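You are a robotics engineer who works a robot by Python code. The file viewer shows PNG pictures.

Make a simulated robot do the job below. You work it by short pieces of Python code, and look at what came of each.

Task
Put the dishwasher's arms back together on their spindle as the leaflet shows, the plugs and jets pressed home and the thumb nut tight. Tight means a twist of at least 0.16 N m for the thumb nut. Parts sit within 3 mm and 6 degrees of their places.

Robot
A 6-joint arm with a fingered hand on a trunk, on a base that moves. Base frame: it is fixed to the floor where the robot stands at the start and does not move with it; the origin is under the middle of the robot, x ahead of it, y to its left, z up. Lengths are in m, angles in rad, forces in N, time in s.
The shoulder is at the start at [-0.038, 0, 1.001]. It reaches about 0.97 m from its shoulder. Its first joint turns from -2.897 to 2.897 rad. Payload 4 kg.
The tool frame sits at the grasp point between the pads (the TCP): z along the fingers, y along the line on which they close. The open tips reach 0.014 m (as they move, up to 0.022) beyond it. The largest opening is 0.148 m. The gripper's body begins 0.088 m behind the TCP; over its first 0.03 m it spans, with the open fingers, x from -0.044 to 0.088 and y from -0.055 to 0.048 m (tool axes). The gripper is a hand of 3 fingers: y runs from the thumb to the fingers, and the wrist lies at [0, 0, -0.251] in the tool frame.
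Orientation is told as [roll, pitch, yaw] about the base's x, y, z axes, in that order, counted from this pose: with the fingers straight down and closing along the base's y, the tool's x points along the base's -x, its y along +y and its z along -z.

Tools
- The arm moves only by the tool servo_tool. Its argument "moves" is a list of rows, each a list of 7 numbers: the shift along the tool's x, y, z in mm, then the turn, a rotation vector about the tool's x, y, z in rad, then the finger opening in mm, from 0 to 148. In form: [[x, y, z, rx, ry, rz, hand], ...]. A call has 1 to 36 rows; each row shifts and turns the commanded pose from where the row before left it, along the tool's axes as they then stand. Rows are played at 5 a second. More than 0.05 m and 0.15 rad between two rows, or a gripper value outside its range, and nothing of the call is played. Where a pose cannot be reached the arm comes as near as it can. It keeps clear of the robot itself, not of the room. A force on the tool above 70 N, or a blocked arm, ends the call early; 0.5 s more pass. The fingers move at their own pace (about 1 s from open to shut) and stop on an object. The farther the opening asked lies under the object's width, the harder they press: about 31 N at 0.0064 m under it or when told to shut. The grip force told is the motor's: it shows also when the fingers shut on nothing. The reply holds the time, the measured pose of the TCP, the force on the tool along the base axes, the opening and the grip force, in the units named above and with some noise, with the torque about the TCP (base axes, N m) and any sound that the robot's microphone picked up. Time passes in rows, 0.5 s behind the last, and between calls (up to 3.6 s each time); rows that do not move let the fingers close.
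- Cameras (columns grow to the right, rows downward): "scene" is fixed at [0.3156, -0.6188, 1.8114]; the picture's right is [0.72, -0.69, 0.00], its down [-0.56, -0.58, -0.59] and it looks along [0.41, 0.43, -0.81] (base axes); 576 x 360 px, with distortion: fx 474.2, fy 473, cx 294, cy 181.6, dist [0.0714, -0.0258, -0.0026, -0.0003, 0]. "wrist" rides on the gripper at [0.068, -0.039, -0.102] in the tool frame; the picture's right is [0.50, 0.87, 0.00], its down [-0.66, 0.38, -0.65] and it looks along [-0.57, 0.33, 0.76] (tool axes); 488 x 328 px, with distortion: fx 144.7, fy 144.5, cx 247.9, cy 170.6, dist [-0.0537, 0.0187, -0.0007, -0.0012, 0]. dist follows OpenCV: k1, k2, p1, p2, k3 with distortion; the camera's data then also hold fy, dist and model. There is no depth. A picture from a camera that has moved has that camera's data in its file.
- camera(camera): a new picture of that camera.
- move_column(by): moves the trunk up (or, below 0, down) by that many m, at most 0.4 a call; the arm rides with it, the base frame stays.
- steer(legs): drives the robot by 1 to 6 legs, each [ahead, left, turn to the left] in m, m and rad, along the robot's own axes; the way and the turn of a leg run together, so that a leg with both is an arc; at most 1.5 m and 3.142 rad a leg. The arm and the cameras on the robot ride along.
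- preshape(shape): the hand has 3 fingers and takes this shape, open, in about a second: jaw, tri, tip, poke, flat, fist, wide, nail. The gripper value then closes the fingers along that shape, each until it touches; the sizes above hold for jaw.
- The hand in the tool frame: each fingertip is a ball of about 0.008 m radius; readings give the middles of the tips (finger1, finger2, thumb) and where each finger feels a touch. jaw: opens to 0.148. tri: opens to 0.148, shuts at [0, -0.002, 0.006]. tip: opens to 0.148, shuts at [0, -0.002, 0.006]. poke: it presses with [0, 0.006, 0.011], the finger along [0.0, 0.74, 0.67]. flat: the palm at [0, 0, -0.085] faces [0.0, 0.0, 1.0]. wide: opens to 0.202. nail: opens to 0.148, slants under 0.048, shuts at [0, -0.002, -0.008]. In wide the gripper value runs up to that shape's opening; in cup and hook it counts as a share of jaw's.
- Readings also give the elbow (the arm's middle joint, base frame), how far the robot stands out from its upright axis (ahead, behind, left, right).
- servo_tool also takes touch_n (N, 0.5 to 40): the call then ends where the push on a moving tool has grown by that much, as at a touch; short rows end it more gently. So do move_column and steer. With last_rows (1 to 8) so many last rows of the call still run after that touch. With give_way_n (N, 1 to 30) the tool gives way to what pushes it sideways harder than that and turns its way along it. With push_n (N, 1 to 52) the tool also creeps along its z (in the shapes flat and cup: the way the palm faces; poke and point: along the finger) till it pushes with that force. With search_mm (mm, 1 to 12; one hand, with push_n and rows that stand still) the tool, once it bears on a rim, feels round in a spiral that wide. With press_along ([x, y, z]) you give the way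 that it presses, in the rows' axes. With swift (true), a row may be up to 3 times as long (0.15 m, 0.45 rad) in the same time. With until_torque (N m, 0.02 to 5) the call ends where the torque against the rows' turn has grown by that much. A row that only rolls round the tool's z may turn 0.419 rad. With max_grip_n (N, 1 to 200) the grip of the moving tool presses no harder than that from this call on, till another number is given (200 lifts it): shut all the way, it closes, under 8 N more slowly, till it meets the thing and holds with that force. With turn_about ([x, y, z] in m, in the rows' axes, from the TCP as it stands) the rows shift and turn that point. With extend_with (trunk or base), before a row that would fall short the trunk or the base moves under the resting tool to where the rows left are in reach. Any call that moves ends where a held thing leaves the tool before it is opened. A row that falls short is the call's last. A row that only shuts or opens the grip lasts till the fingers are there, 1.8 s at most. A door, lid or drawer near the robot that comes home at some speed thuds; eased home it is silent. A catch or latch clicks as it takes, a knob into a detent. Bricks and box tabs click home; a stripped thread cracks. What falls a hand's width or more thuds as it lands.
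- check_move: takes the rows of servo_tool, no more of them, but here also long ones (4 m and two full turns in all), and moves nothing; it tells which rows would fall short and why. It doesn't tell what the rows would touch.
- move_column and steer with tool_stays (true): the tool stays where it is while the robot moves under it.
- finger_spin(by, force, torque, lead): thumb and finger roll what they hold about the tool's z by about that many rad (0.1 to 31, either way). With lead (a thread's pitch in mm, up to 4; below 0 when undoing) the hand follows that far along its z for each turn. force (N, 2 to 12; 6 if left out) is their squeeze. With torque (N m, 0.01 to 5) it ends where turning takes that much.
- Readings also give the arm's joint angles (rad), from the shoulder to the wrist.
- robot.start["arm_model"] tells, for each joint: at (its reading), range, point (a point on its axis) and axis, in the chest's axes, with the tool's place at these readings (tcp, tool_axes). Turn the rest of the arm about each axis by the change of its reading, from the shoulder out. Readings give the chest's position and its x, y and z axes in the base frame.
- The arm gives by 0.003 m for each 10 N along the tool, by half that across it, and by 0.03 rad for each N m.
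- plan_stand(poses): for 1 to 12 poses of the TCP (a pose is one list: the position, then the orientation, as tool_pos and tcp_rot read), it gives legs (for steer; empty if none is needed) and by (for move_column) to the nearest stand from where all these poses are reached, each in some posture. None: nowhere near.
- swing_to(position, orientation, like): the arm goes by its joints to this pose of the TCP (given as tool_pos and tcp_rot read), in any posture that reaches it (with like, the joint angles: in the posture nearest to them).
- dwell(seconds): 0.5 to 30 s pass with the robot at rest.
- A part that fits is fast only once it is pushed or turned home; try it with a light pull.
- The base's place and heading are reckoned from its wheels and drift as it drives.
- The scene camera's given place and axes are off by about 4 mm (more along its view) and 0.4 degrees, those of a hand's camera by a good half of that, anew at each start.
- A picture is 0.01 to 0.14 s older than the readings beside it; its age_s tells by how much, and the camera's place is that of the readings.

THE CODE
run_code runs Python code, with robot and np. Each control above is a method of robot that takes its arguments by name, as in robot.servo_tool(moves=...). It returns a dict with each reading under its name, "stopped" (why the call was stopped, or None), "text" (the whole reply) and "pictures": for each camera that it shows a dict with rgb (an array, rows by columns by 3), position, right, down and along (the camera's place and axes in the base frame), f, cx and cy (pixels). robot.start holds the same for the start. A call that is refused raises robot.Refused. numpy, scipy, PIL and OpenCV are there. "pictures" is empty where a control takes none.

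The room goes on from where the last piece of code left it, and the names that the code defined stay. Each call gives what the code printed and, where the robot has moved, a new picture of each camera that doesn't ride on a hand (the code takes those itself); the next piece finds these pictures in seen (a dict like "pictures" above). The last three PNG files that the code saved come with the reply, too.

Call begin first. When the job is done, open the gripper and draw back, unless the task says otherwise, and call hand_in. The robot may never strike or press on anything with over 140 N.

Request:
begin()

```text
The code runs in /workdir/runs/start0.
clock: 0.0
tool_pos: [0.3817, -0.1883, 1.0668]
tcp_rot: [0.001, 0.0, 0.0]
wrist_force: [-0.4, 0.7, 0.6]
wrist_torque: [0.04, -0.02, 0.02]
width: 0.1479
gripper_force: 0.1
shape: jaw
fingertips: [[0.0716, 0.0411, 0.0055], [-0.071, 0.0405, 0.0058], [0.0002, -0.082, 0.0061]]
joint angles: [0.496, 0.031, 0.0, 1.595, 0.096, 1.342, -2.08]
elbow: [0.0772, -0.023, 1.3562]
trunk travel left (down, up): [-0.15, 0.167]
robot x, y, heading: [-0.0, -0.0002, -0.0]
stands out: [0.464, 0.316, 0.35, 0.28]
chest position: [-0.0684, 0.0007, 1.0062]
chest axes: [[0.9806, 0.0, -0.196], [0.0, 1.0, 0.0], [0.196, 0.0, 0.9806]]
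at 0 s; pictures: scene
```

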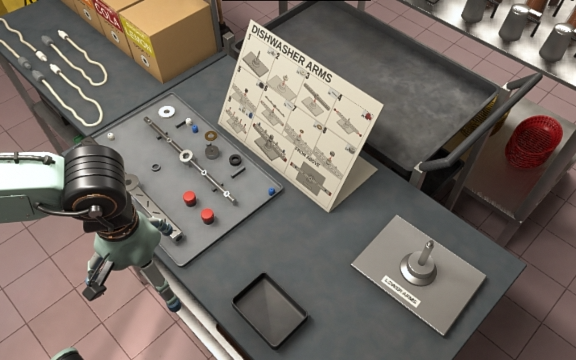

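```python
import numpy as np, cv2
from PIL import Image
print(robot.start.keys())
print(robot.start['arm_model'])
r=robot.camera(camera='scene'); p=r['pictures']['scene']
print({k:v for k,v in p.items() if k!='rgb'})
Image.fromarray(p['rgb']).resize((1728,1080),Image.LANCZOS).save('scene.png')
r=robot.camera(camera='wrist'); p=r['pictures']['wrist']
print({k:v for k,v in p.items() if k!='rgb'})
Image.fromarray(p['rgb']).resize((1464,984),Image.LANCZOS).save('wrist.png')
print(r['text'])
```

```text
dict_keys(['stopped', 'text', 'clock', 'tool_pos', 'tcp_rot', 'wrist_force', 'wrist_torque', 'width', 'gripper_force', 'shape', 'fingertips', 'joint angles', 'elbow', 'trunk travel left (down, up)', 'robot x, y, heading', 'stands out', 'chest position', 'chest axes', 'pictures', 'arm_model'])
{'at': [0.49602, 0.03142, 0.0, 1.59453, 0.09582, 1.34251, -2.08043], 'range': [[-2.86234, 2.86234], [-1.46608, 2.05949], [0.0, 0.0], [0.03491, 2.56563], [-2.86234, 2.86234], [-2.00713, 2.00713], [-3.00197, 3.00197]], 'point': [[0.03, 0.0, -0.1675], [0.03, 0.0, 0.0], [0.0331, -0.0017, 0.1123], [0.0738, -0.0237, 0.373], [0.1727, -0.0772, 0.4049], [0.3791, -0.1889, 0.3919], [0.3928, -0.1889, 0.3233]], 'axis': [[0.0, 0.0, -1.0], [0.4759, 0.8795, 0.0], [0.0, 0.0, 0.0], [0.4759, 0.8795, 0.0], [0.8782, -0.4752, -0.0551], [0.4784, 0.8729, 0.0956], [0.1961, -0.0001, -0.9806]], 'slides': [False, False, False, False, False, False, False], 'tcp': [0.4283, -0.1889, 0.1461], 'tool_axes': [[-0.9806, -0.0001, -0.1961], [0.0, 1.0, -0.0001], [0.1961, -0.0001, -0.9806]]}
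{'position': array([ 0.3156, -0.6188,  1.8114]), 'right': array([ 0.7209, -0.6931,  0.    ]), 'down': array([-0.5595, -0.582 , -0.5901]), 'along': array([ 0.409 ,  0.4254, -0.8073]), 'f': 474.2, 'cx': 294.0, 'cy': 181.6, 'fy': 473.0, 'dist': array([ 0.0714, -0.0258, -0.0026, -0.0003,  0.    ]), 'model': 'radial', 'age_s': 0.069}
{'position': array([ 0.3136, -0.2273,  1.1687]), 'right': array([-4.997e-01,  8.662e-01,  3.000e-04]), 'down': array([0.6553, 0.3778, 0.6541]), 'along': array([ 0.5664,  0.3271, -0.7564]), 'f': 144.7, 'cx': 247.9, 'cy': 170.6, 'fy': 144.5, 'dist': array([-0.0537,  0.0187, -0.0007, -0.0012,  0.    ]), 'model': 'radial', 'age_s': 0.041}
taken
at 0 s; pictures: scene.png, wrist.png
```

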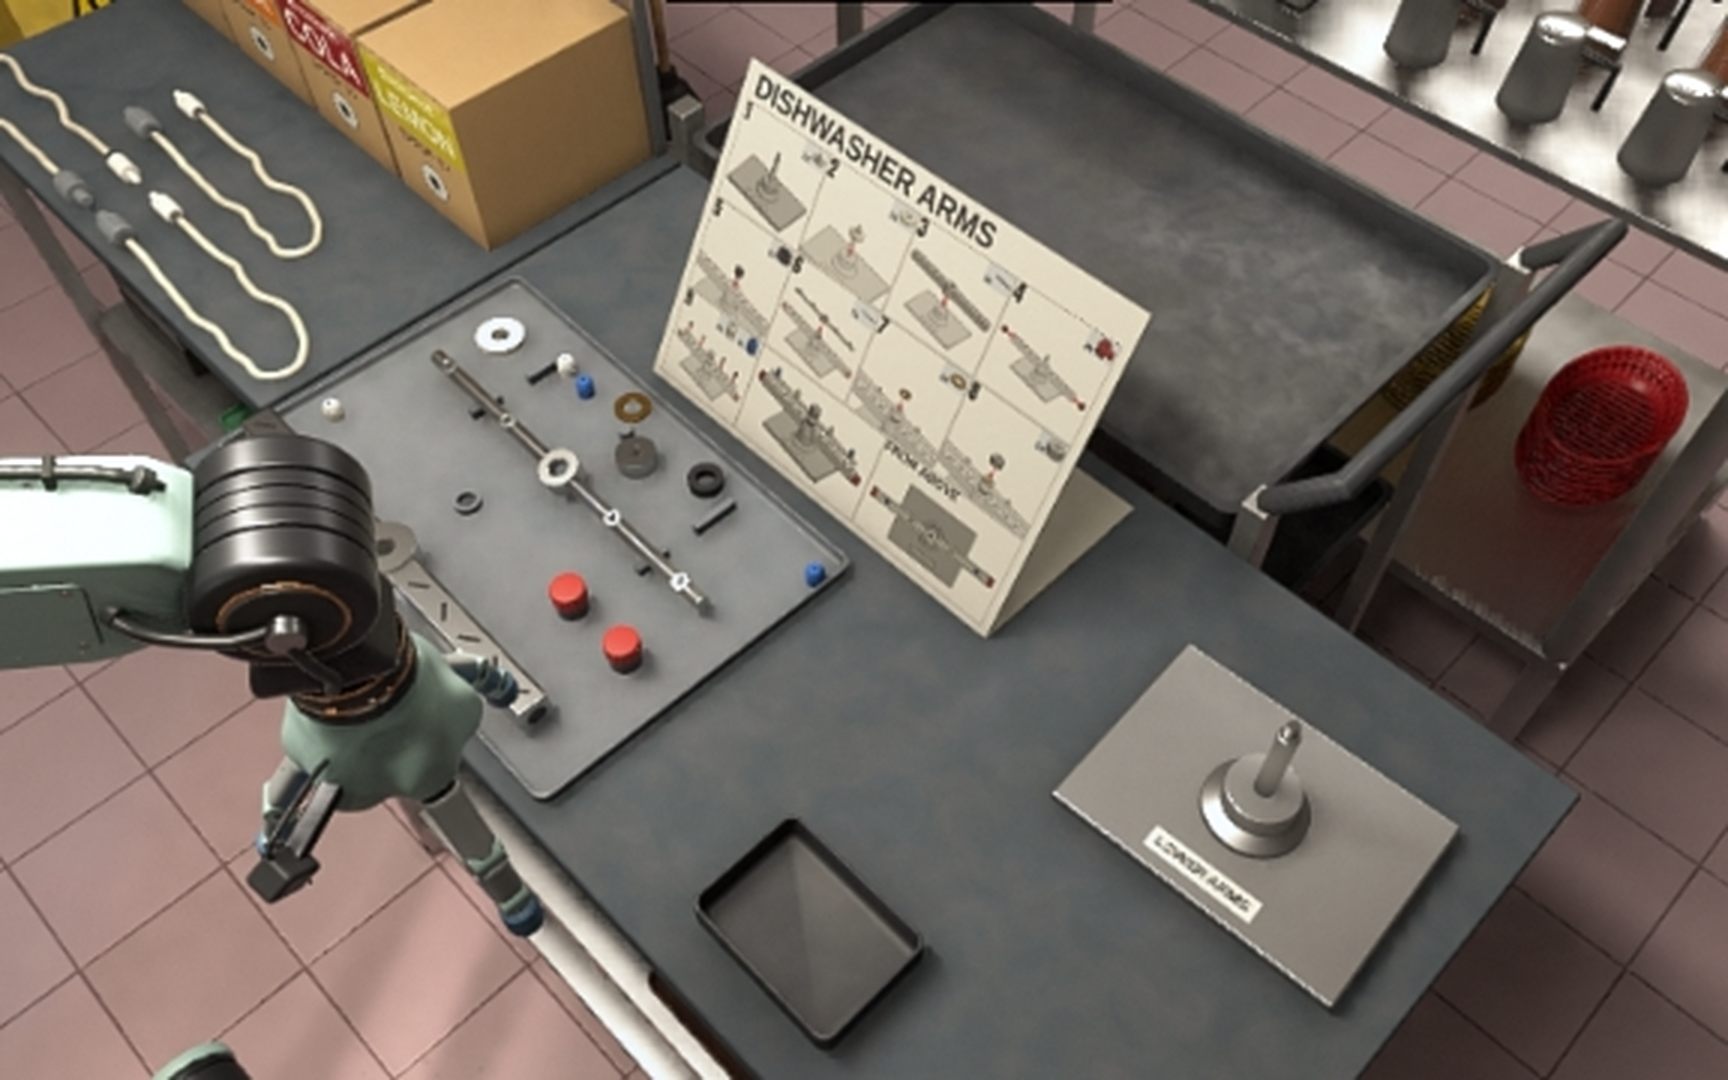

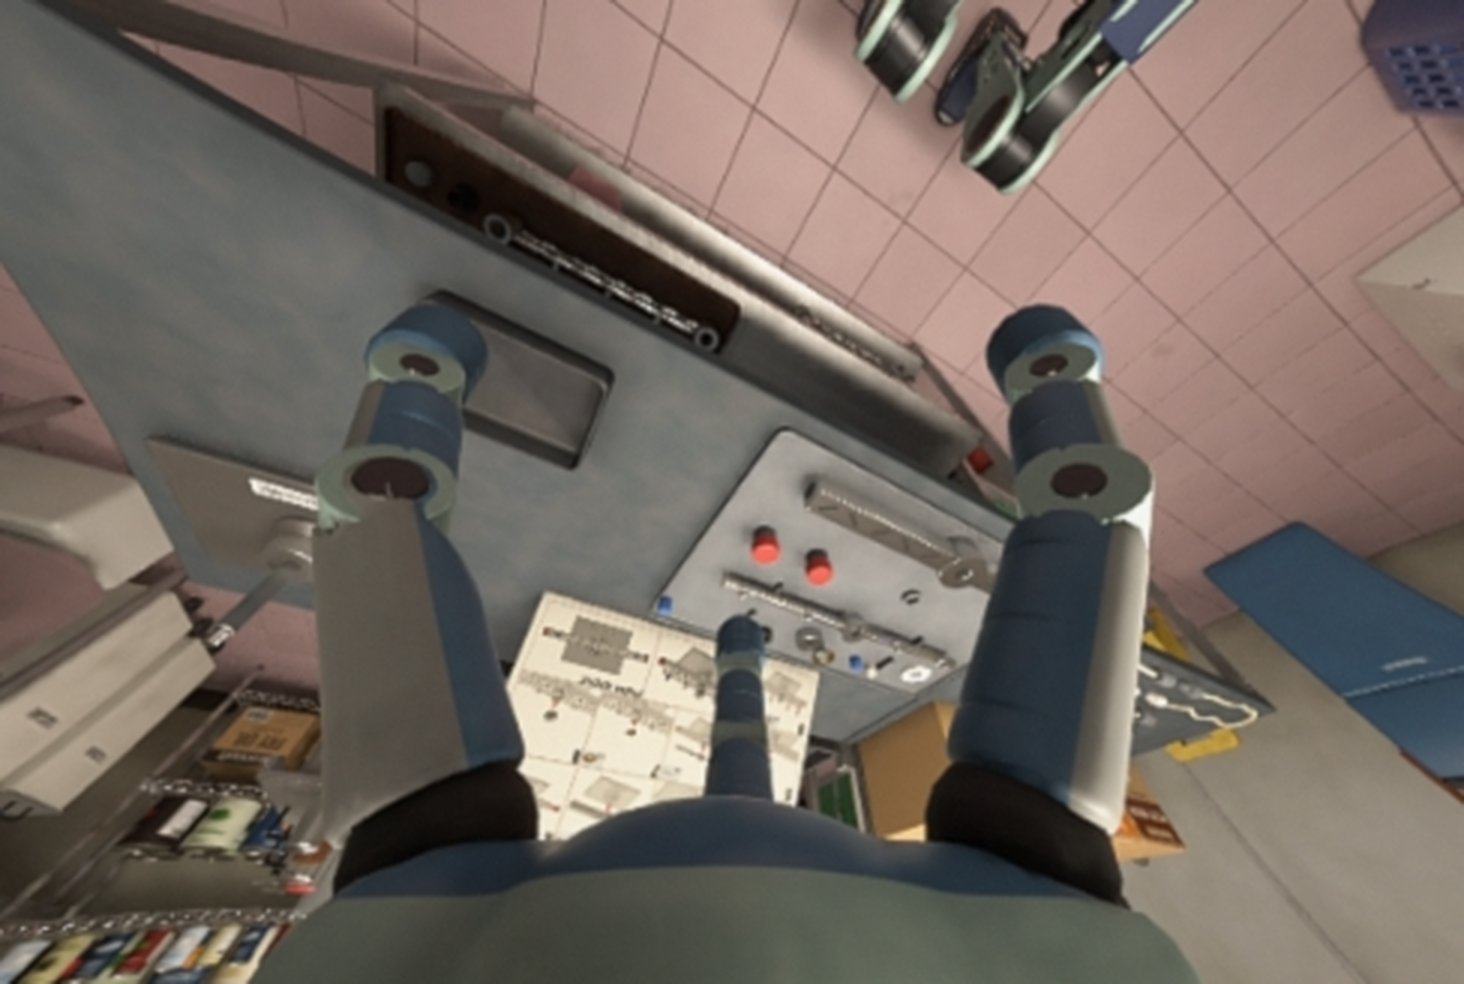

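```python
from scipy.spatial.transform import Rotation as Rot
import pickle
def KD(p):
    return np.array([[p['f'],0,p['cx']],[0,p['fy'],p['cy']],[0,0,1.]]), np.array(p['dist'],float)
def CR(p):
    M=np.array([p['right'],p['down'],p['along']],float).T
    U,S,Vt=np.linalg.svd(M); return U@Vt
def ray(p,uv):
    K,D=KD(p)
    n=cv2.undistortPointsIter(np.array(uv,float).reshape(-1,1,2),K,D,None,None,(3,100,1e-9)).reshape(-1,2)
    d=np.c_[n,np.ones(len(n))]@CR(p).T
    d/=np.linalg.norm(d,axis=1)[:,None]
    return d[0] if np.ndim(uv)==1 else d
def proj(p,X):
    K,D=KD(p)
    Xc=(np.array(X,float).reshape(-1,3)-p['position'])@CR(p)
    x=Xc[:,0]/Xc[:,2]; y=Xc[:,1]/Xc[:,2]; r2=x*x+y*y
    k=1+D[0]*r2+D[1]*r2*r2+D[4]*r2**3
    xd=x*k+2*D[2]*x*y+D[3]*(r2+2*x*x); yd=y*k+D[2]*(r2+2*y*y)+2*D[3]*x*y
    uv=np.c_[K[0,0]*xd+K[0,2],K[1,1]*yd+K[1,2]]
    uv[Xc[:,2]<=0]=-1e4
    return uv[0] if np.ndim(X)==1 else uv
def onz(p,uv,z):
    d=ray(p,uv); o=p['position']
    if d.ndim==1: return o+d*(z-o[2])/d[2]
    return o+d*((z-o[2])/d[:,2])[:,None]
def tri(obs):
    A=np.zeros((3,3));b=np.zeros(3)
    for p,uv in obs:
        d=ray(p,uv); M=np.eye(3)-np.outer(d,d); A+=M;b+=M@p['position']
    X=np.linalg.solve(A,b)
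    return X,[np.round(proj(p,X)-np.array(uv),1) for p,uv in obs]
np.set_printoptions(precision=4,suppress=True,linewidth=160)
S0=robot.camera(camera='scene')['pictures']['scene']; W0=robot.camera(camera='wrist')['pictures']['wrist']
f=lambda u,v:((u+.5)/3-.5,(v+.5)/3-.5)
for n,a,b in [('plugA',(568,588),(819,573)),('plugB',(621,641),(765,550)),('washer',(499,335),(915,674)),('blue',(815,572),(664,604)),('tray corner',(543,797),(783,430)),('leaf BR',(988,636),(546,592)),('plate corner',(1053,795),(147,437)),('spindle top',(1290,730),(215,638))]:
    print(n,tri([(S0,f(*a)),(W0,f(*b))]))
```

```text
plugA (array([0.587 , 0.0291, 0.852 ]), [array([1.2, 1.1]), array([1. , 0.7])])
plugB (array([ 0.5851, -0.0428,  0.854 ]), [array([1. , 1.4]), array([0.9, 0.9])])
washer (array([0.7246, 0.3257, 0.8284]), [array([1.9, 0.8]), array([1.2, 0.4])])
blue (array([ 0.7484, -0.0898,  0.835 ]), [array([0.9, 1.7]), array([0.8, 1. ])])
tray corner (array([ 0.4625, -0.102 ,  0.841 ]), [array([0.2, 1. ]), array([0.4, 0.8])])
leaf BR (array([ 0.8121, -0.2275,  0.8256]), [array([0.3, 0.9]), array([0.3, 0.5])])
plate corner (array([ 0.6269, -0.4316,  0.9846]), [array([-5.2, 28. ]), array([12.2, 29.4])])
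spindle top (array([ 0.8377, -0.4718,  0.9586]), [array([0.1, 0.4]), array([0.2, 0.3])])
at 0 s; pictures: none, as the robot has not moved
```

```python
zt=0.825
BR=onz(S0,f(988,636),zt); BL=onz(S0,f(655,370),zt)
print(BR,BL,np.linalg.norm(BR-BL))
e=(BL-BR)/np.linalg.norm(BL-BR)
# top corners: on planes normal to e through BR, BL
for nm,uv,B in [('TR',f(1151,317),BR),('TL',f(752,60),BL)]:
    d=ray(S0,uv);o=S0['position']; t=((B-o)@e)/(d@e); print(nm,o+t*d)
for n,uv in [('table corner',(1578,796)),('table front',(740,1075)),('table front2',(470,770)),('plate',(1053,795)),('plate',(1191,647)),('plate',(1459,829)),('plate',(1331,1007)),('tray',(543,797)),('tray',(850,566)),('tray',(516,278)),('dish',(790,830)),('dish',(825,1045))]:
    print(n,onz(S0,f(*uv),zt))
def ortho(p,x0,x1,y0,y1,z,res=0.0005,interp=cv2.INTER_CUBIC):
    # picture up = +x, picture left = +y
    xs=np.arange(x1,x0,-res); ys=np.arange(y1,y0,-res)
    X,Y=np.meshgrid(xs,ys,indexing='ij')
    uv=proj(p,np.c_[X.ravel(),Y.ravel(),np.full(X.size,z)]).reshape(X.shape+(2,)).astype(np.float32)
    return cv2.remap(p['rgb'],uv[...,0],uv[...,1],interp)
Image.fromarray(ortho(S0,0.35,1.05,-0.75,0.5,zt,0.0008)).save('o.png')
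```

```text
[ 0.8137 -0.225   0.825 ] [0.8029 0.1975 0.825 ] 0.42263846790320103
TR [ 0.9639 -0.2212  1.0824]
TL [0.9529 0.2013 1.0847]
table corner [ 1.029 -0.629  0.825]
table front [ 0.4405 -0.3506  0.825 ]
table front2 [ 0.4396 -0.0339  0.825 ]
plate [ 0.7454 -0.3581  0.825 ]
plate [ 0.925  -0.3466  0.825 ]
plate [ 0.9421 -0.5836  0.825 ]
plate [ 0.7641 -0.5968  0.825 ]
tray [ 0.466  -0.0911  0.825 ]
tray [ 0.7803 -0.095   0.825 ]
tray [0.7814 0.3882 0.825 ]
dish [ 0.5822 -0.2412  0.825 ]
dish [ 0.4947 -0.3757  0.825 ]
at 0 s; pictures: o.png
```

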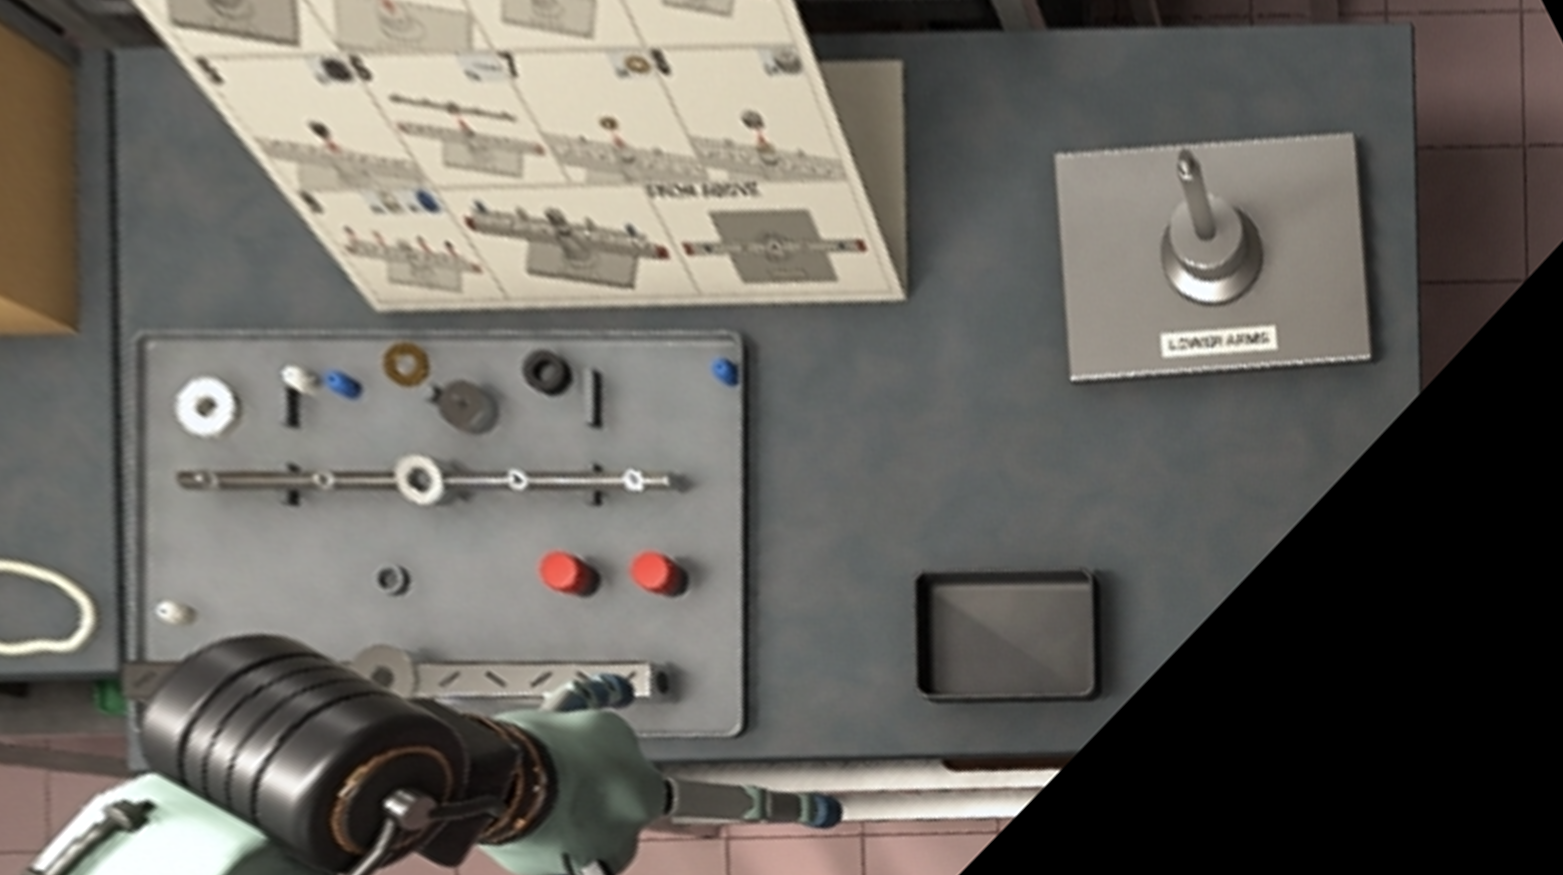

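```python
def cam(name,n=1):
    ps=[robot.camera(camera=name)['pictures'][name] for i in range(n)]
    p=dict(ps[-1])
    if n>1:
        p['rgb']=np.mean([q['rgb'].astype(np.float32) for q in ps],0).round().astype(np.uint8)
        for k in ['position','right','down','along']: p[k]=np.mean([q[k] for q in ps],0)
    return p
LBL=np.array([0.8029,0.1975,0.825]); LBR=np.array([0.8137,-0.225,0.825]); LTL=np.array([0.9529,0.2013,1.0847])
lu=(LBR-LBL)/np.linalg.norm(LBR-LBL); lv=(LTL-LBL); lv-=lu*(lv@lu); lv/=np.linalg.norm(lv); ln=np.cross(lu,lv)
print(lu,lv,ln)
def planeview(p,O,u,v,u0,u1,v0,v1,res,interp=cv2.INTER_CUBIC):
    us=np.arange(u0,u1,res); vs=np.arange(v1,v0,-res)
    V,U=np.meshgrid(vs,us,indexing='ij')
    X=O+U[...,None]*u+V[...,None]*v
    uv=proj(p,X.reshape(-1,3)).reshape(U.shape+(2,)).astype(np.float32)
    return cv2.remap(p['rgb'],uv[...,0],uv[...,1],interp)
S0=cam('scene',6)
Image.fromarray(planeview(S0,LBL,lu,lv,-0.01,0.43,-0.01,0.31,0.0003,cv2.INTER_LANCZOS4)).save('leaf.png')
r=robot.dwell(seconds=0.5); print(r['text'])
```

```text
[ 0.0256 -0.9997  0.    ] [0.5001 0.0128 0.8659] [-0.8656 -0.0221  0.5003]
clock: 0.5
tool_pos: [0.3817, -0.1883, 1.0667]
tcp_rot: [0.001, 0.0, 0.0]
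wrist_force: [0.3, 0.0, 0.6]
mean force: [-0.14, -0.12, 0.2]
wrist_torque: [-0.01, 0.02, 0.0]
width: 0.1479
gripper_force: 0.1
shape: jaw
fingertips: [[0.0716, 0.0411, 0.0055], [-0.071, 0.0405, 0.0058], [0.0002, -0.082, 0.0061]]
joint angles: [0.496, 0.031, 0.0, 1.595, 0.096, 1.342, -2.08]
elbow: [0.0772, -0.023, 1.3562]
trunk travel left (down, up): [-0.15, 0.167]
robot x, y, heading: [-0.0, -0.0002, -0.0]
stands out: [0.464, 0.316, 0.35, 0.28]
chest position: [-0.0684, 0.0007, 1.0062]
chest axes: [[0.9806, 0.0, -0.196], [0.0, 1.0, 0.0], [0.196, 0.0, 0.9806]]
at 1 s; pictures: scene, leaf.png
```

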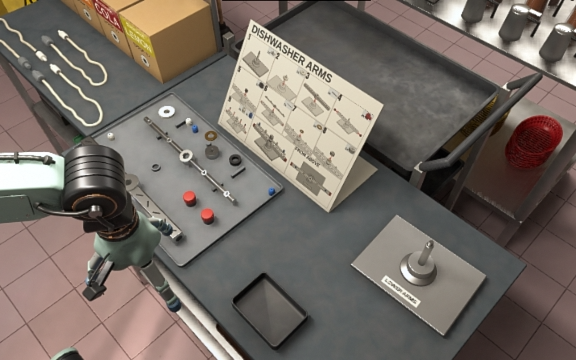

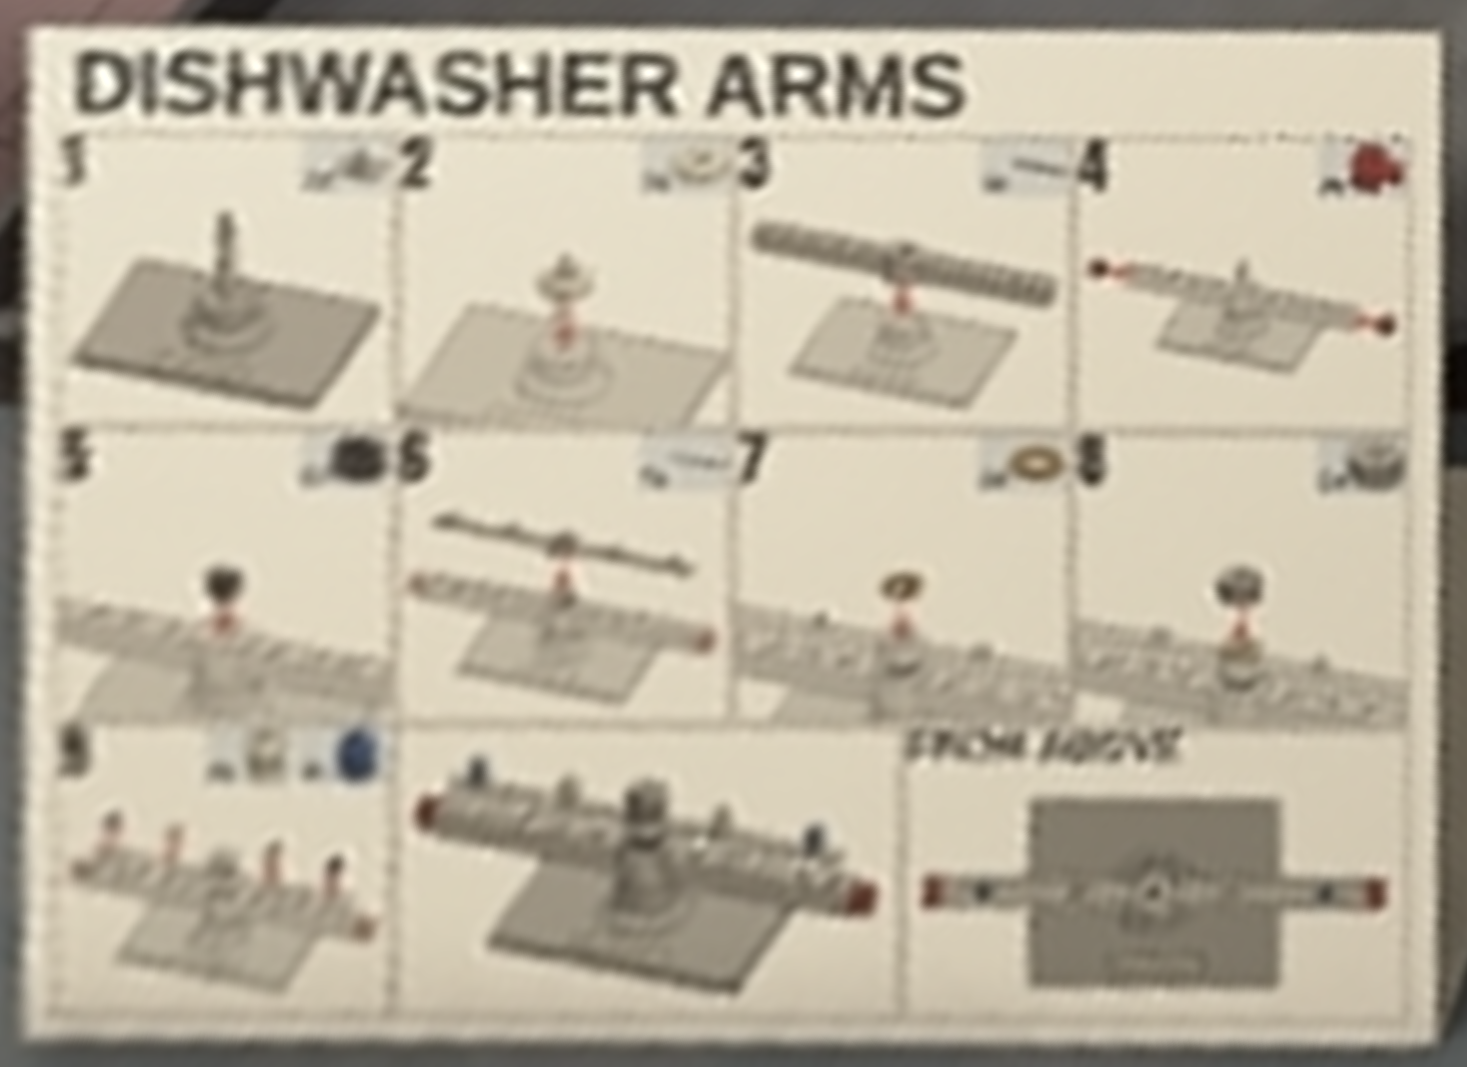

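```python
R0=np.diag([-1.,1,-1])
def rpy2R(rpy): return Rot.from_euler('xyz',rpy).as_matrix()@R0
def R2rpy(R): return Rot.from_matrix(R@R0).as_euler('xyz')
def Rz(a): return Rot.from_rotvec([0,0,a]).as_matrix()
def down(yaw): return Rz(yaw)@R0
ST={'r':r,'hand':148.}
def upd(r):
    if 'tool_pos' in r: ST['r']=r
    return r
def pose():
    r=ST['r']; return np.array(r['tool_pos'],float),rpy2R(r['tcp_rot'])
def brief(r):
    ks=['clock','tool_pos','tcp_rot','wrist_force','mean force','wrist_torque','width','gripper_force']
    print('  '.join(f"{k}={r[k]}" for k in ks if k in r),'| stopped:',r['stopped'])
    known=('clock','tool_pos','tcp_rot','wrist_force','mean force','wrist_torque','width','gripper_force','shape','fingertips','joint angles','elbow','trunk travel','robot x','stands out','chest')
    for l in r['text'].split('\n'):
        if not l.startswith(known): print('   >',l)
def rows_to(p0,Ra,p1,Rb,hand,step=0.03,astep=0.12,n=None):
    rv=Rot.from_matrix(Ra.T@Rb).as_rotvec()
    if n is None: n=int(max(1,np.ceil(np.linalg.norm(p1-p0)/step),np.ceil(np.linalg.norm(rv)/astep)))
    rows=[];Rc=Ra
    for i in range(n):
        d=Rc.T@(p1-p0)/n*1000
        rows.append([*map(float,d),*map(float,rv/n),float(hand)])
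        Rc=Rc@Rot.from_rotvec(rv/n).as_matrix()
    return rows
print(onz(W0,f(900,100),0.05),onz(W0,f(1005,190),0.05))
def PS(ps): 
    r=robot.plan_stand(poses=[list(map(float,p)) for p in ps]); print(r['text'])
PS([[0.84,-0.47,0.9,0,0,0],[0.84,-0.47,1.02,0,0,0]])
PS([[0.73,0.32,0.83,0,0,0],[0.73,0.32,0.95,0,0,0]])
PS([[0.5,0.18,0.83,0,0,0],[0.5,0.18,0.95,0,0,0]])
PS([[0.73,0.32,0.83,0,0,0],[0.84,-0.47,1.02,0,0,0]])
PS([[0.75,-0.09,0.83,0,0,0],[0.84,-0.47,1.02,0,0,0]])
```

```text
[ 0.1009 -0.0064  0.05  ] [0.0917 0.2831 0.05  ]
legs: [[0.675, -0.975, 0.0]]
by: 0.1
legs: [[0.15, 0.3, 0.0]]
by: 0.1
legs: []
by: 0.1
legs: None
by: None
legs: None
by: None
at 1 s; pictures: scene
```

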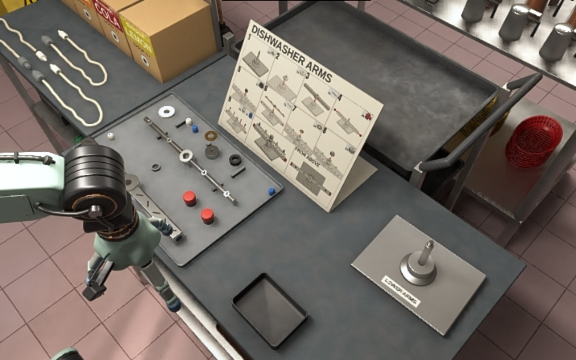

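```python
for P in [[0.84,-0.47,0.87],[0.84,-0.47,0.96],[0.80,-0.47,0.96],[0.76,-0.47,0.96],[0.78,-0.09,0.84],[0.75,-0.09,0.84],[0.80,0.1,0.84],[0.84,-0.23,0.9],[0.84,-0.71,0.9]]:
    print(P); PS([P+[0,0,0]])
p0,Ra=pose()
r=robot.check_move(moves=rows_to(p0,Ra,np.array([0.62,0,1.0]),Ra,148,n=5)); print(r['text'])
r=robot.check_move(moves=rows_to(p0,Ra,np.array([0.70,0,1.0]),Ra,148,n=5)); print(r['text'])
```

```text
[0.84, -0.47, 0.87]
legs: [[0.675, -0.975, 0.0]]
by: 0.0
[0.84, -0.47, 0.96]
legs: [[0.675, -0.975, 0.0]]
by: 0.0
[0.8, -0.47, 0.96]
legs: [[0.675, -0.975, 0.0]]
by: 0.0
[0.76, -0.47, 0.96]
legs: [[0.15, -0.375, 0.0]]
by: 0.1
[0.78, -0.09, 0.84]
legs: [[0.15, -0.075, 0.0]]
by: 0.1
[0.75, -0.09, 0.84]
legs: [[0.15, -0.075, 0.0]]
by: 0.1
[0.8, 0.1, 0.84]
legs: [[0.15, 0.075, 0.0]]
by: 0.1
[0.84, -0.23, 0.9]
legs: [[0.9, -0.9, 0.0]]
by: 0.1
[0.84, -0.71, 0.9]
legs: [[0.45, -0.975, 0.0]]
by: 0.0
every row is in reach
fingertips at the last pose, as now bent (base frame): [[0.549, 0.04, 0.993], [0.691, 0.04, 0.993], [0.62, -0.083, 0.993]]
would fall short: row 5 (row 5: the arm is stretched; short by 0.076 m and 0.0 rad; the last pose is in reach with the trunk moved by 0.15 m; with extend_with the robot looks for a place from which the rows are in reach)
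fingertips at the last pose, as now bent (base frame): [[0.629, 0.04, 0.993], [0.771, 0.04, 0.993], [0.7, -0.083, 0.993]]
at 1 s; pictures: scene
```

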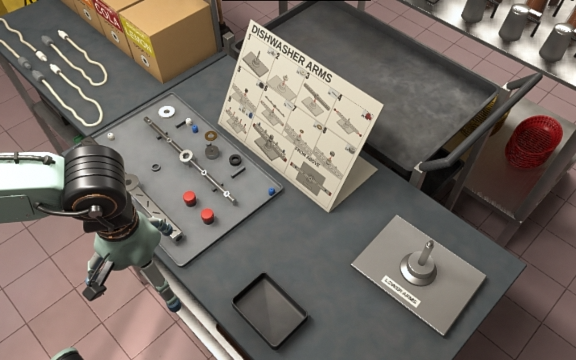

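```python
for by in [0.05,0.05,0.06]:
    r=upd(robot.move_column(by=by))
    print({k:r[k] for k in ['tool_pos','tcp_rot','chest position','chest axes','stands out','trunk travel left (down, up)','joint angles','stopped']})
W=cam('wrist');Image.fromarray(W['rgb']).resize((1464,984),Image.LANCZOS).save('wrist.png')
```

```text
{'tool_pos': [0.3809, -0.1887, 1.1148], 'tcp_rot': [0.001, 0.0, 0.0], 'chest position': [-0.0674, 0.0008, 1.0536], 'chest axes': [[0.9839, 0.0, -0.1787], [0.0, 1.0, 0.0], [0.1787, 0.0, 0.9839]], 'stands out': [0.463, 0.309, 0.35, 0.28], 'trunk travel left (down, up)': [-0.2, 0.117], 'joint angles': [0.489, 0.044, 0.0, 1.592, 0.086, 1.347, -2.072], 'stopped': None}
{'tool_pos': [0.3805, -0.189, 1.1655], 'tcp_rot': [0.001, 0.0, 0.0], 'chest position': [-0.0621, -0.0001, 1.1026], 'chest axes': [[0.9882, 0.0, -0.1534], [0.0, 1.0, 0.0], [0.1534, 0.0, 0.9882]], 'stands out': [0.464, 0.293, 0.35, 0.28], 'trunk travel left (down, up)': [-0.25, 0.067], 'joint angles': [0.485, 0.052, 0.0, 1.611, 0.073, 1.34, -2.068], 'stopped': None}
{'tool_pos': [0.3805, -0.1902, 1.2253], 'tcp_rot': [0.001, -0.002, 0.0], 'chest position': [-0.041, 0.0005, 1.1651], 'chest axes': [[0.9967, 0.0, -0.0812], [0.0, 1.0, 0.0001], [0.0812, -0.0001, 0.9967]], 'stands out': [0.462, 0.26, 0.35, 0.28], 'trunk travel left (down, up)': [-0.31, 0.007], 'joint angles': [0.48, 0.068, 0.0, 1.689, 0.038, 1.311, -2.059], 'stopped': None}
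at 4 s; pictures: scene, wrist.png
```

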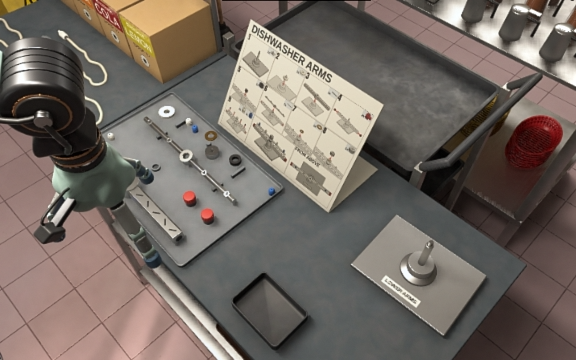

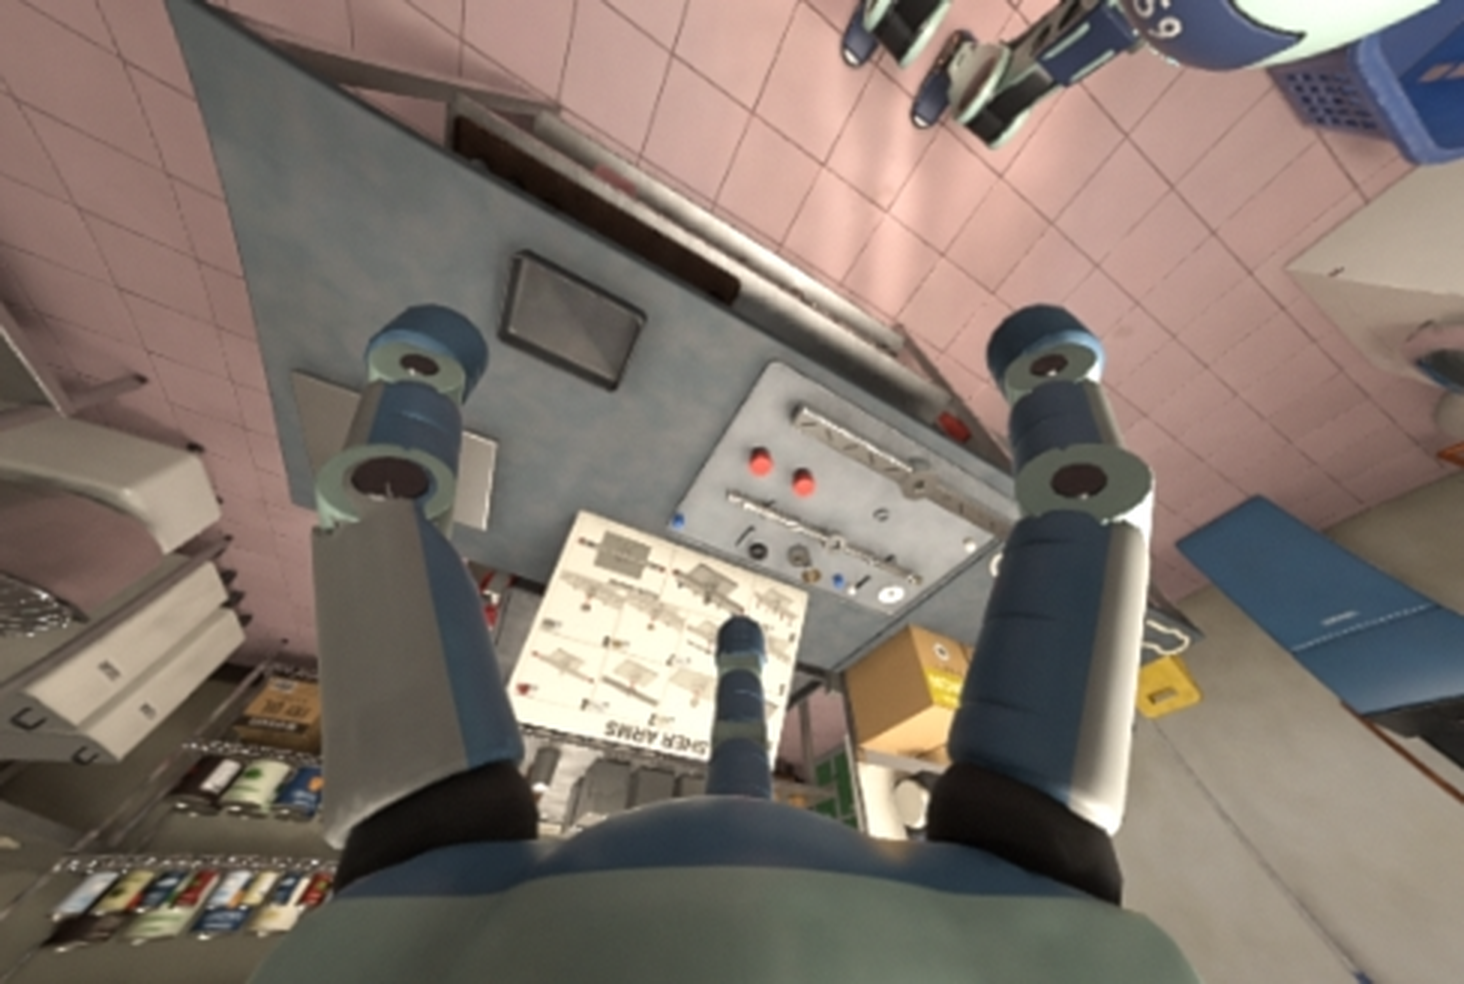

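```python
def go(p=None,R=None,hand=None,step=0.03,astep=0.12,settle=1,quiet=False,check=True,**kw):
    p0,Ra=pose()
    p=p0 if p is None else np.array(p,float); R=Ra if R is None else R
    if hand is not None: ST['hand']=float(hand)
    rows=rows_to(p0,Ra,p,R,ST['hand'],step,astep)
    if check:
        n=min(len(rows),36)
        c=robot.check_move(moves=rows_to(p0,Ra,p,R,ST['hand'],n=n))
        if not c['text'].startswith('every row is in reach'):
            raise RuntimeError('NOT REACHABLE: '+c['text'])
    rows+= [[0,0,0,0,0,0,ST['hand']]]*settle
    for i in range(0,len(rows),36):
        r=upd(robot.servo_tool(moves=rows[i:i+36],**kw))
        if r['stopped']: break
    if not quiet or r['stopped']: brief(r)
    return r
def show(p,name,s=3): 
    Image.fromarray(p['rgb']).resize((p['rgb'].shape[1]*s,p['rgb'].shape[0]*s),Image.LANCZOS).save(name)
PS([[0.84,-0.47,0.96,0,0,0]])
r=go([0.42,-0.19,1.22],down(np.radians(115)))
print(r['joint angles'])
W=cam('wrist');show(W,'wrist.png')
```

```text
legs: [[0.6, -0.975, 0.0]]
by: 0.0
Traceback (most recent call last):
  File "code8", line 21, in <module>
    r=go([0.42,-0.19,1.22],down(np.radians(115)))
  File "code8", line 11, in go
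    raise RuntimeError('NOT REACHABLE: '+c['text'])
RuntimeError: NOT REACHABLE: would fall short: row 9, 10, 11, 12, 13, 14, 15, 16, 17 (row 9: joint 6 at its end (1 is at the shoulder); short by 0.002 m and 0.07 rad; another posture of the arm reaches the last pose; with extend_with the robot looks for a place from which the rows are in reach)
fingertips at the last pose, as now bent (base frame): [[0.414, -0.27, 1.215], [0.354, -0.142, 1.215], [0.495, -0.154, 1.215]]
at 4 s; pictures: scene
```

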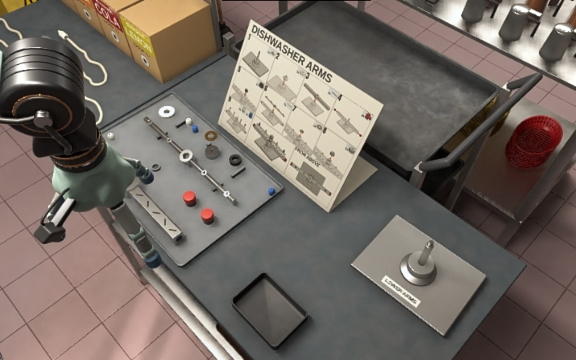

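```python
r=go([0.42,-0.19,1.22],down(np.radians(-100)))
r=go([0.42,-0.19,1.22],down(np.radians(-200)))
print(r['joint angles'],r['stands out'])
W=cam('wrist');show(W,'wrist.png')
WB=W
```

```text
clock=7.6  tool_pos=[0.4205, -0.1886, 1.2194]  tcp_rot=[0.0, -0.004, -1.748]  wrist_force=[-1.0, -0.5, 0.7]  wrist_torque=[0.05, -0.03, 0.01]  width=0.1479  gripper_force=0.1 | stopped: None
   > joints allow a turn about the tool's z of: [3.142, -2.618]
clock=11.0  tool_pos=[0.4201, -0.1897, 1.2186]  tcp_rot=[0.003, 0.001, 2.787]  wrist_force=[-0.3, -0.1, -0.6]  wrist_torque=[0.0, -0.03, 0.02]  width=0.1479  gripper_force=0.1 | stopped: None
   > joints allow a turn about the tool's z of: [1.396, -4.363]
[0.44, 0.162, 0.0, 1.578, 0.035, 1.325, 1.478] [0.527, 0.26, 0.35, 0.265]
at 11 s; pictures: scene, wrist.png
```

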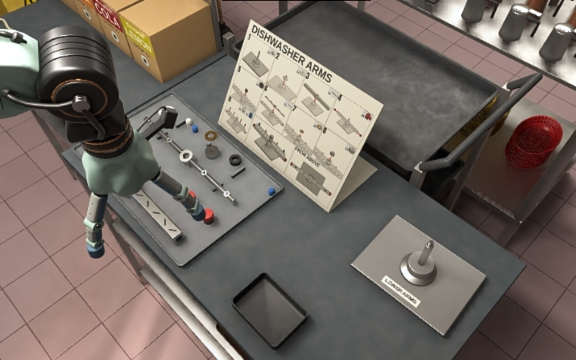

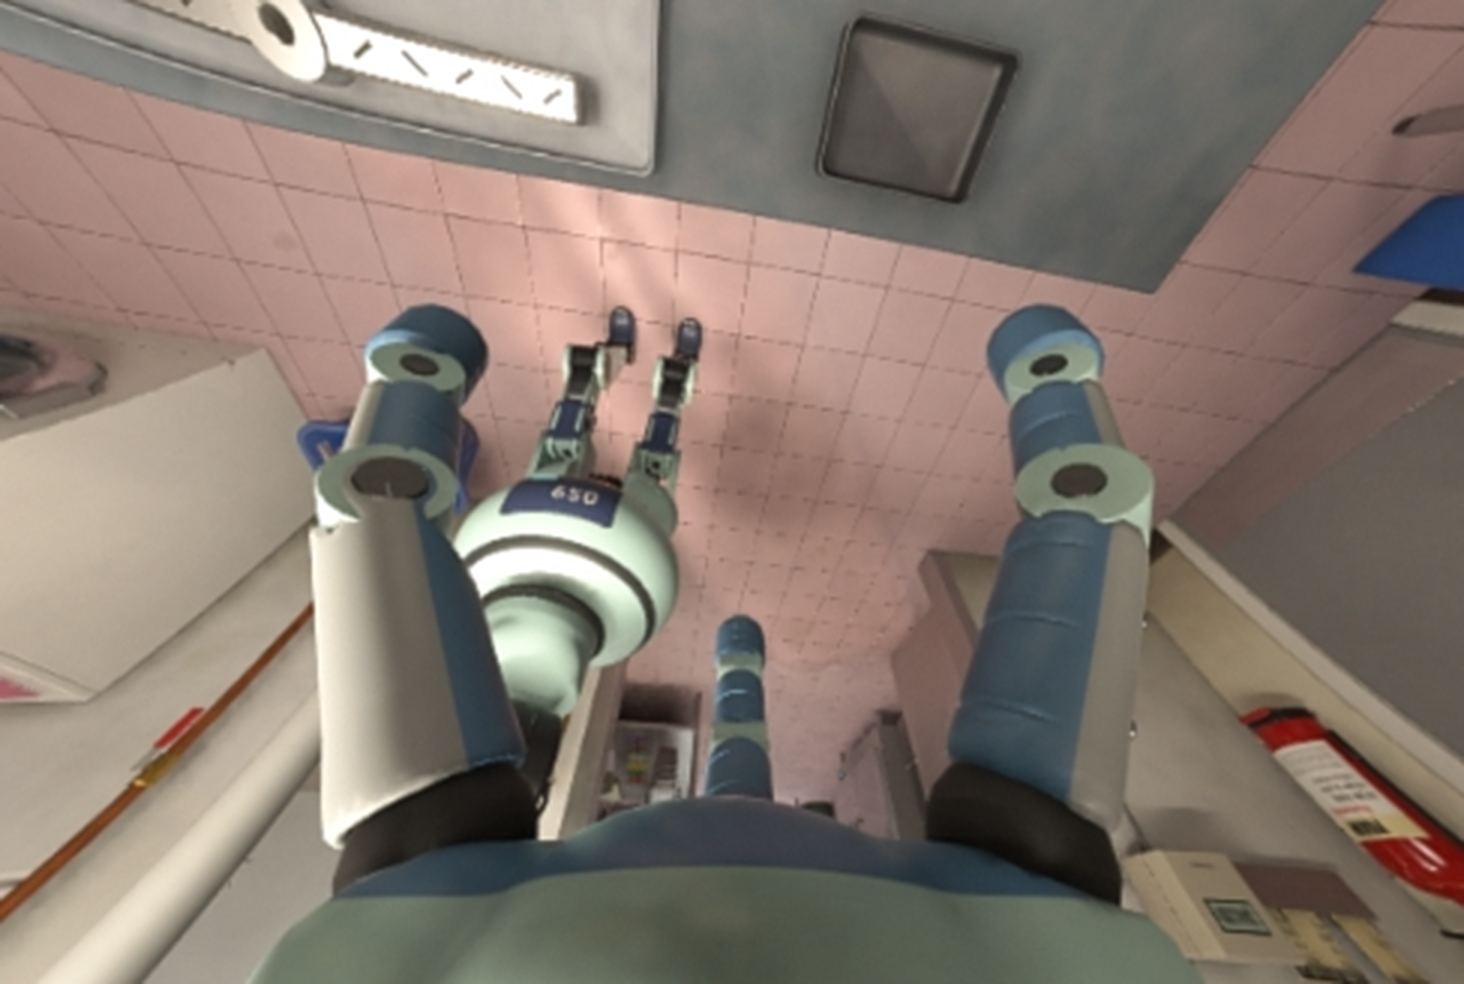

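```python
r=go([0.22,-0.45,1.05],down(np.radians(-260)))
print(r['joint angles'],r['stands out'])
W=cam('wrist');show(W,'wrist.png')
WC=W
```

```text
clock=14.2  tool_pos=[0.2183, -0.4511, 1.0519]  tcp_rot=[-0.002, 0.0, 1.753]  wrist_force=[1.1, 0.5, 0.6]  wrist_torque=[-0.02, -0.02, 0.0]  width=0.1479  gripper_force=0.1 | stopped: None
   > joints allow a turn about the tool's z of: [1.222, -4.712]
[1.122, 0.438, 0.0, 1.737, 0.094, 0.934, 1.784] [0.31, 0.26, 0.35, 0.538]
at 14 s; pictures: scene, wrist.png
```

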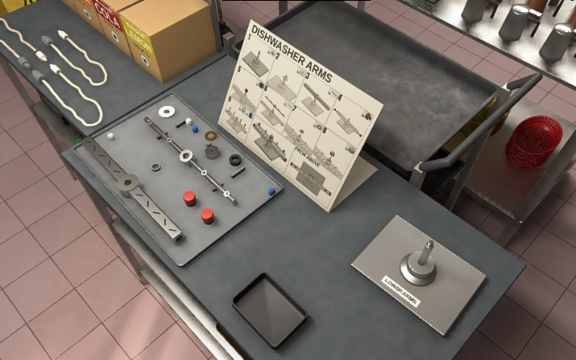

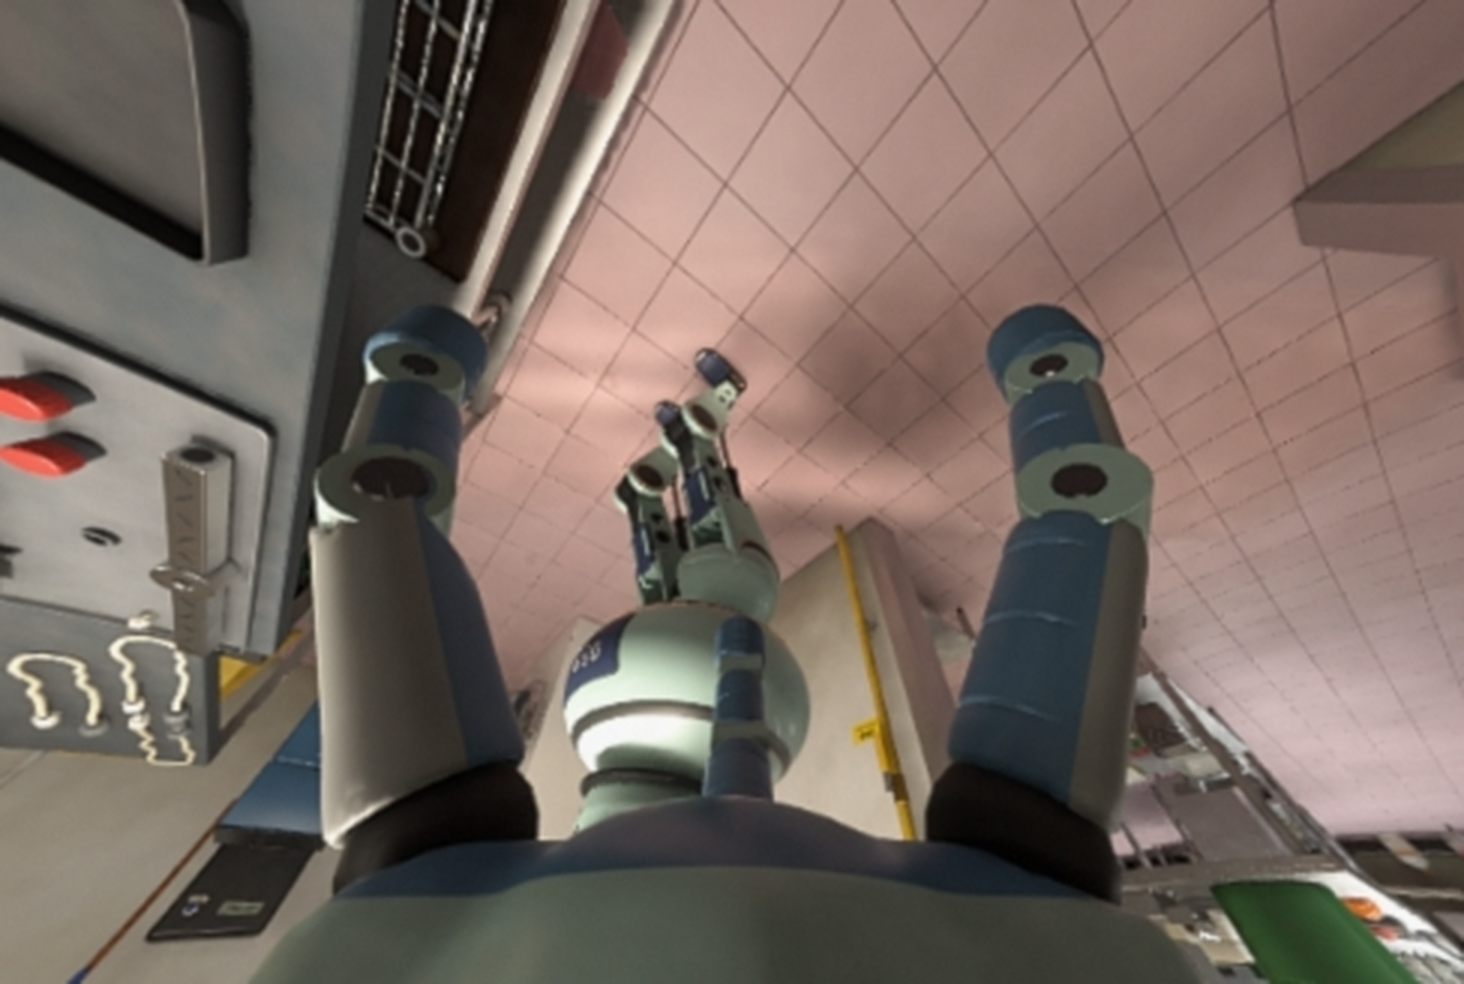

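```python
S1=cam('scene',8)
print('belly label',tri([(WB,f(575,495)),(WC,f(585,660))]))
print('toe R',tri([(WB,f(690,322)),(WC,f(703,352))]))
print('toe L',tri([(WB,f(622,310)),(WC,f(662,405))]))
print('knee R',tri([(WB,f(672,385)),(WC,f(682,440))]))
print('toe floor',onz(WC,f(700,350),0.0),onz(WB,f(690,319),0))
for uv in [(680,0),(560,280),(500,380)]: print('rail',[onz(WC,f(*uv),z) for z in (0.1,0.2,0.3)])
for uv in [(470,280),(575,0)]: print('rail2',[onz(WC,f(*uv),z) for z in (0.4,0.5,0.6)])
Image.fromarray(ortho(S1,0.43,0.82,-0.12,0.42,0.83,0.00035,cv2.INTER_LANCZOS4)).save('o.png')
c=S1['rgb'][85:275,55:295]; Image.fromarray(c).resize((c.shape[1]*6,c.shape[0]*6),Image.LANCZOS).save('c.png')
```

```text
belly label (array([ 0.1082, -0.0147,  0.8727]), [array([-0.,  0.]), array([-0., -0.])])
toe R (array([ 0.0649, -0.0876, -0.0526]), [array([ 0.4, -0.7]), array([0.3, 0.8])])
toe L (array([ 0.0661,  0.1176, -0.046 ]), [array([ 0.2, -0.4]), array([0.2, 0.4])])
knee R (array([ 0.0747, -0.0906,  0.4256]), [array([ 0.2, -0.4]), array([0.2, 0.5])])
toe floor [ 0.0891 -0.1089  0.    ] [ 0.0837 -0.0869 -0.    ]
rail [array([ 0.4706, -0.5815,  0.1   ]), array([ 0.4516, -0.5745,  0.2   ]), array([ 0.4325, -0.5675,  0.3   ])]
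rail [array([ 0.4373, -0.0697,  0.1   ]), array([ 0.4214, -0.1113,  0.2   ]), array([ 0.4055, -0.1529,  0.3   ])]
rail [array([0.4537, 0.2492, 0.1   ]), array([0.4362, 0.1773, 0.2   ]), array([0.4188, 0.1054, 0.3   ])]
rail2 [array([ 0.5014, -0.1022,  0.4   ]), array([ 0.4707, -0.156 ,  0.5   ]), array([ 0.4399, -0.2099,  0.6   ])]
rail2 [array([ 0.5053, -0.4815,  0.4   ]), array([ 0.4741, -0.485 ,  0.5   ]), array([ 0.4428, -0.4884,  0.6   ])]
at 14 s; pictures: o.png, c.png
```

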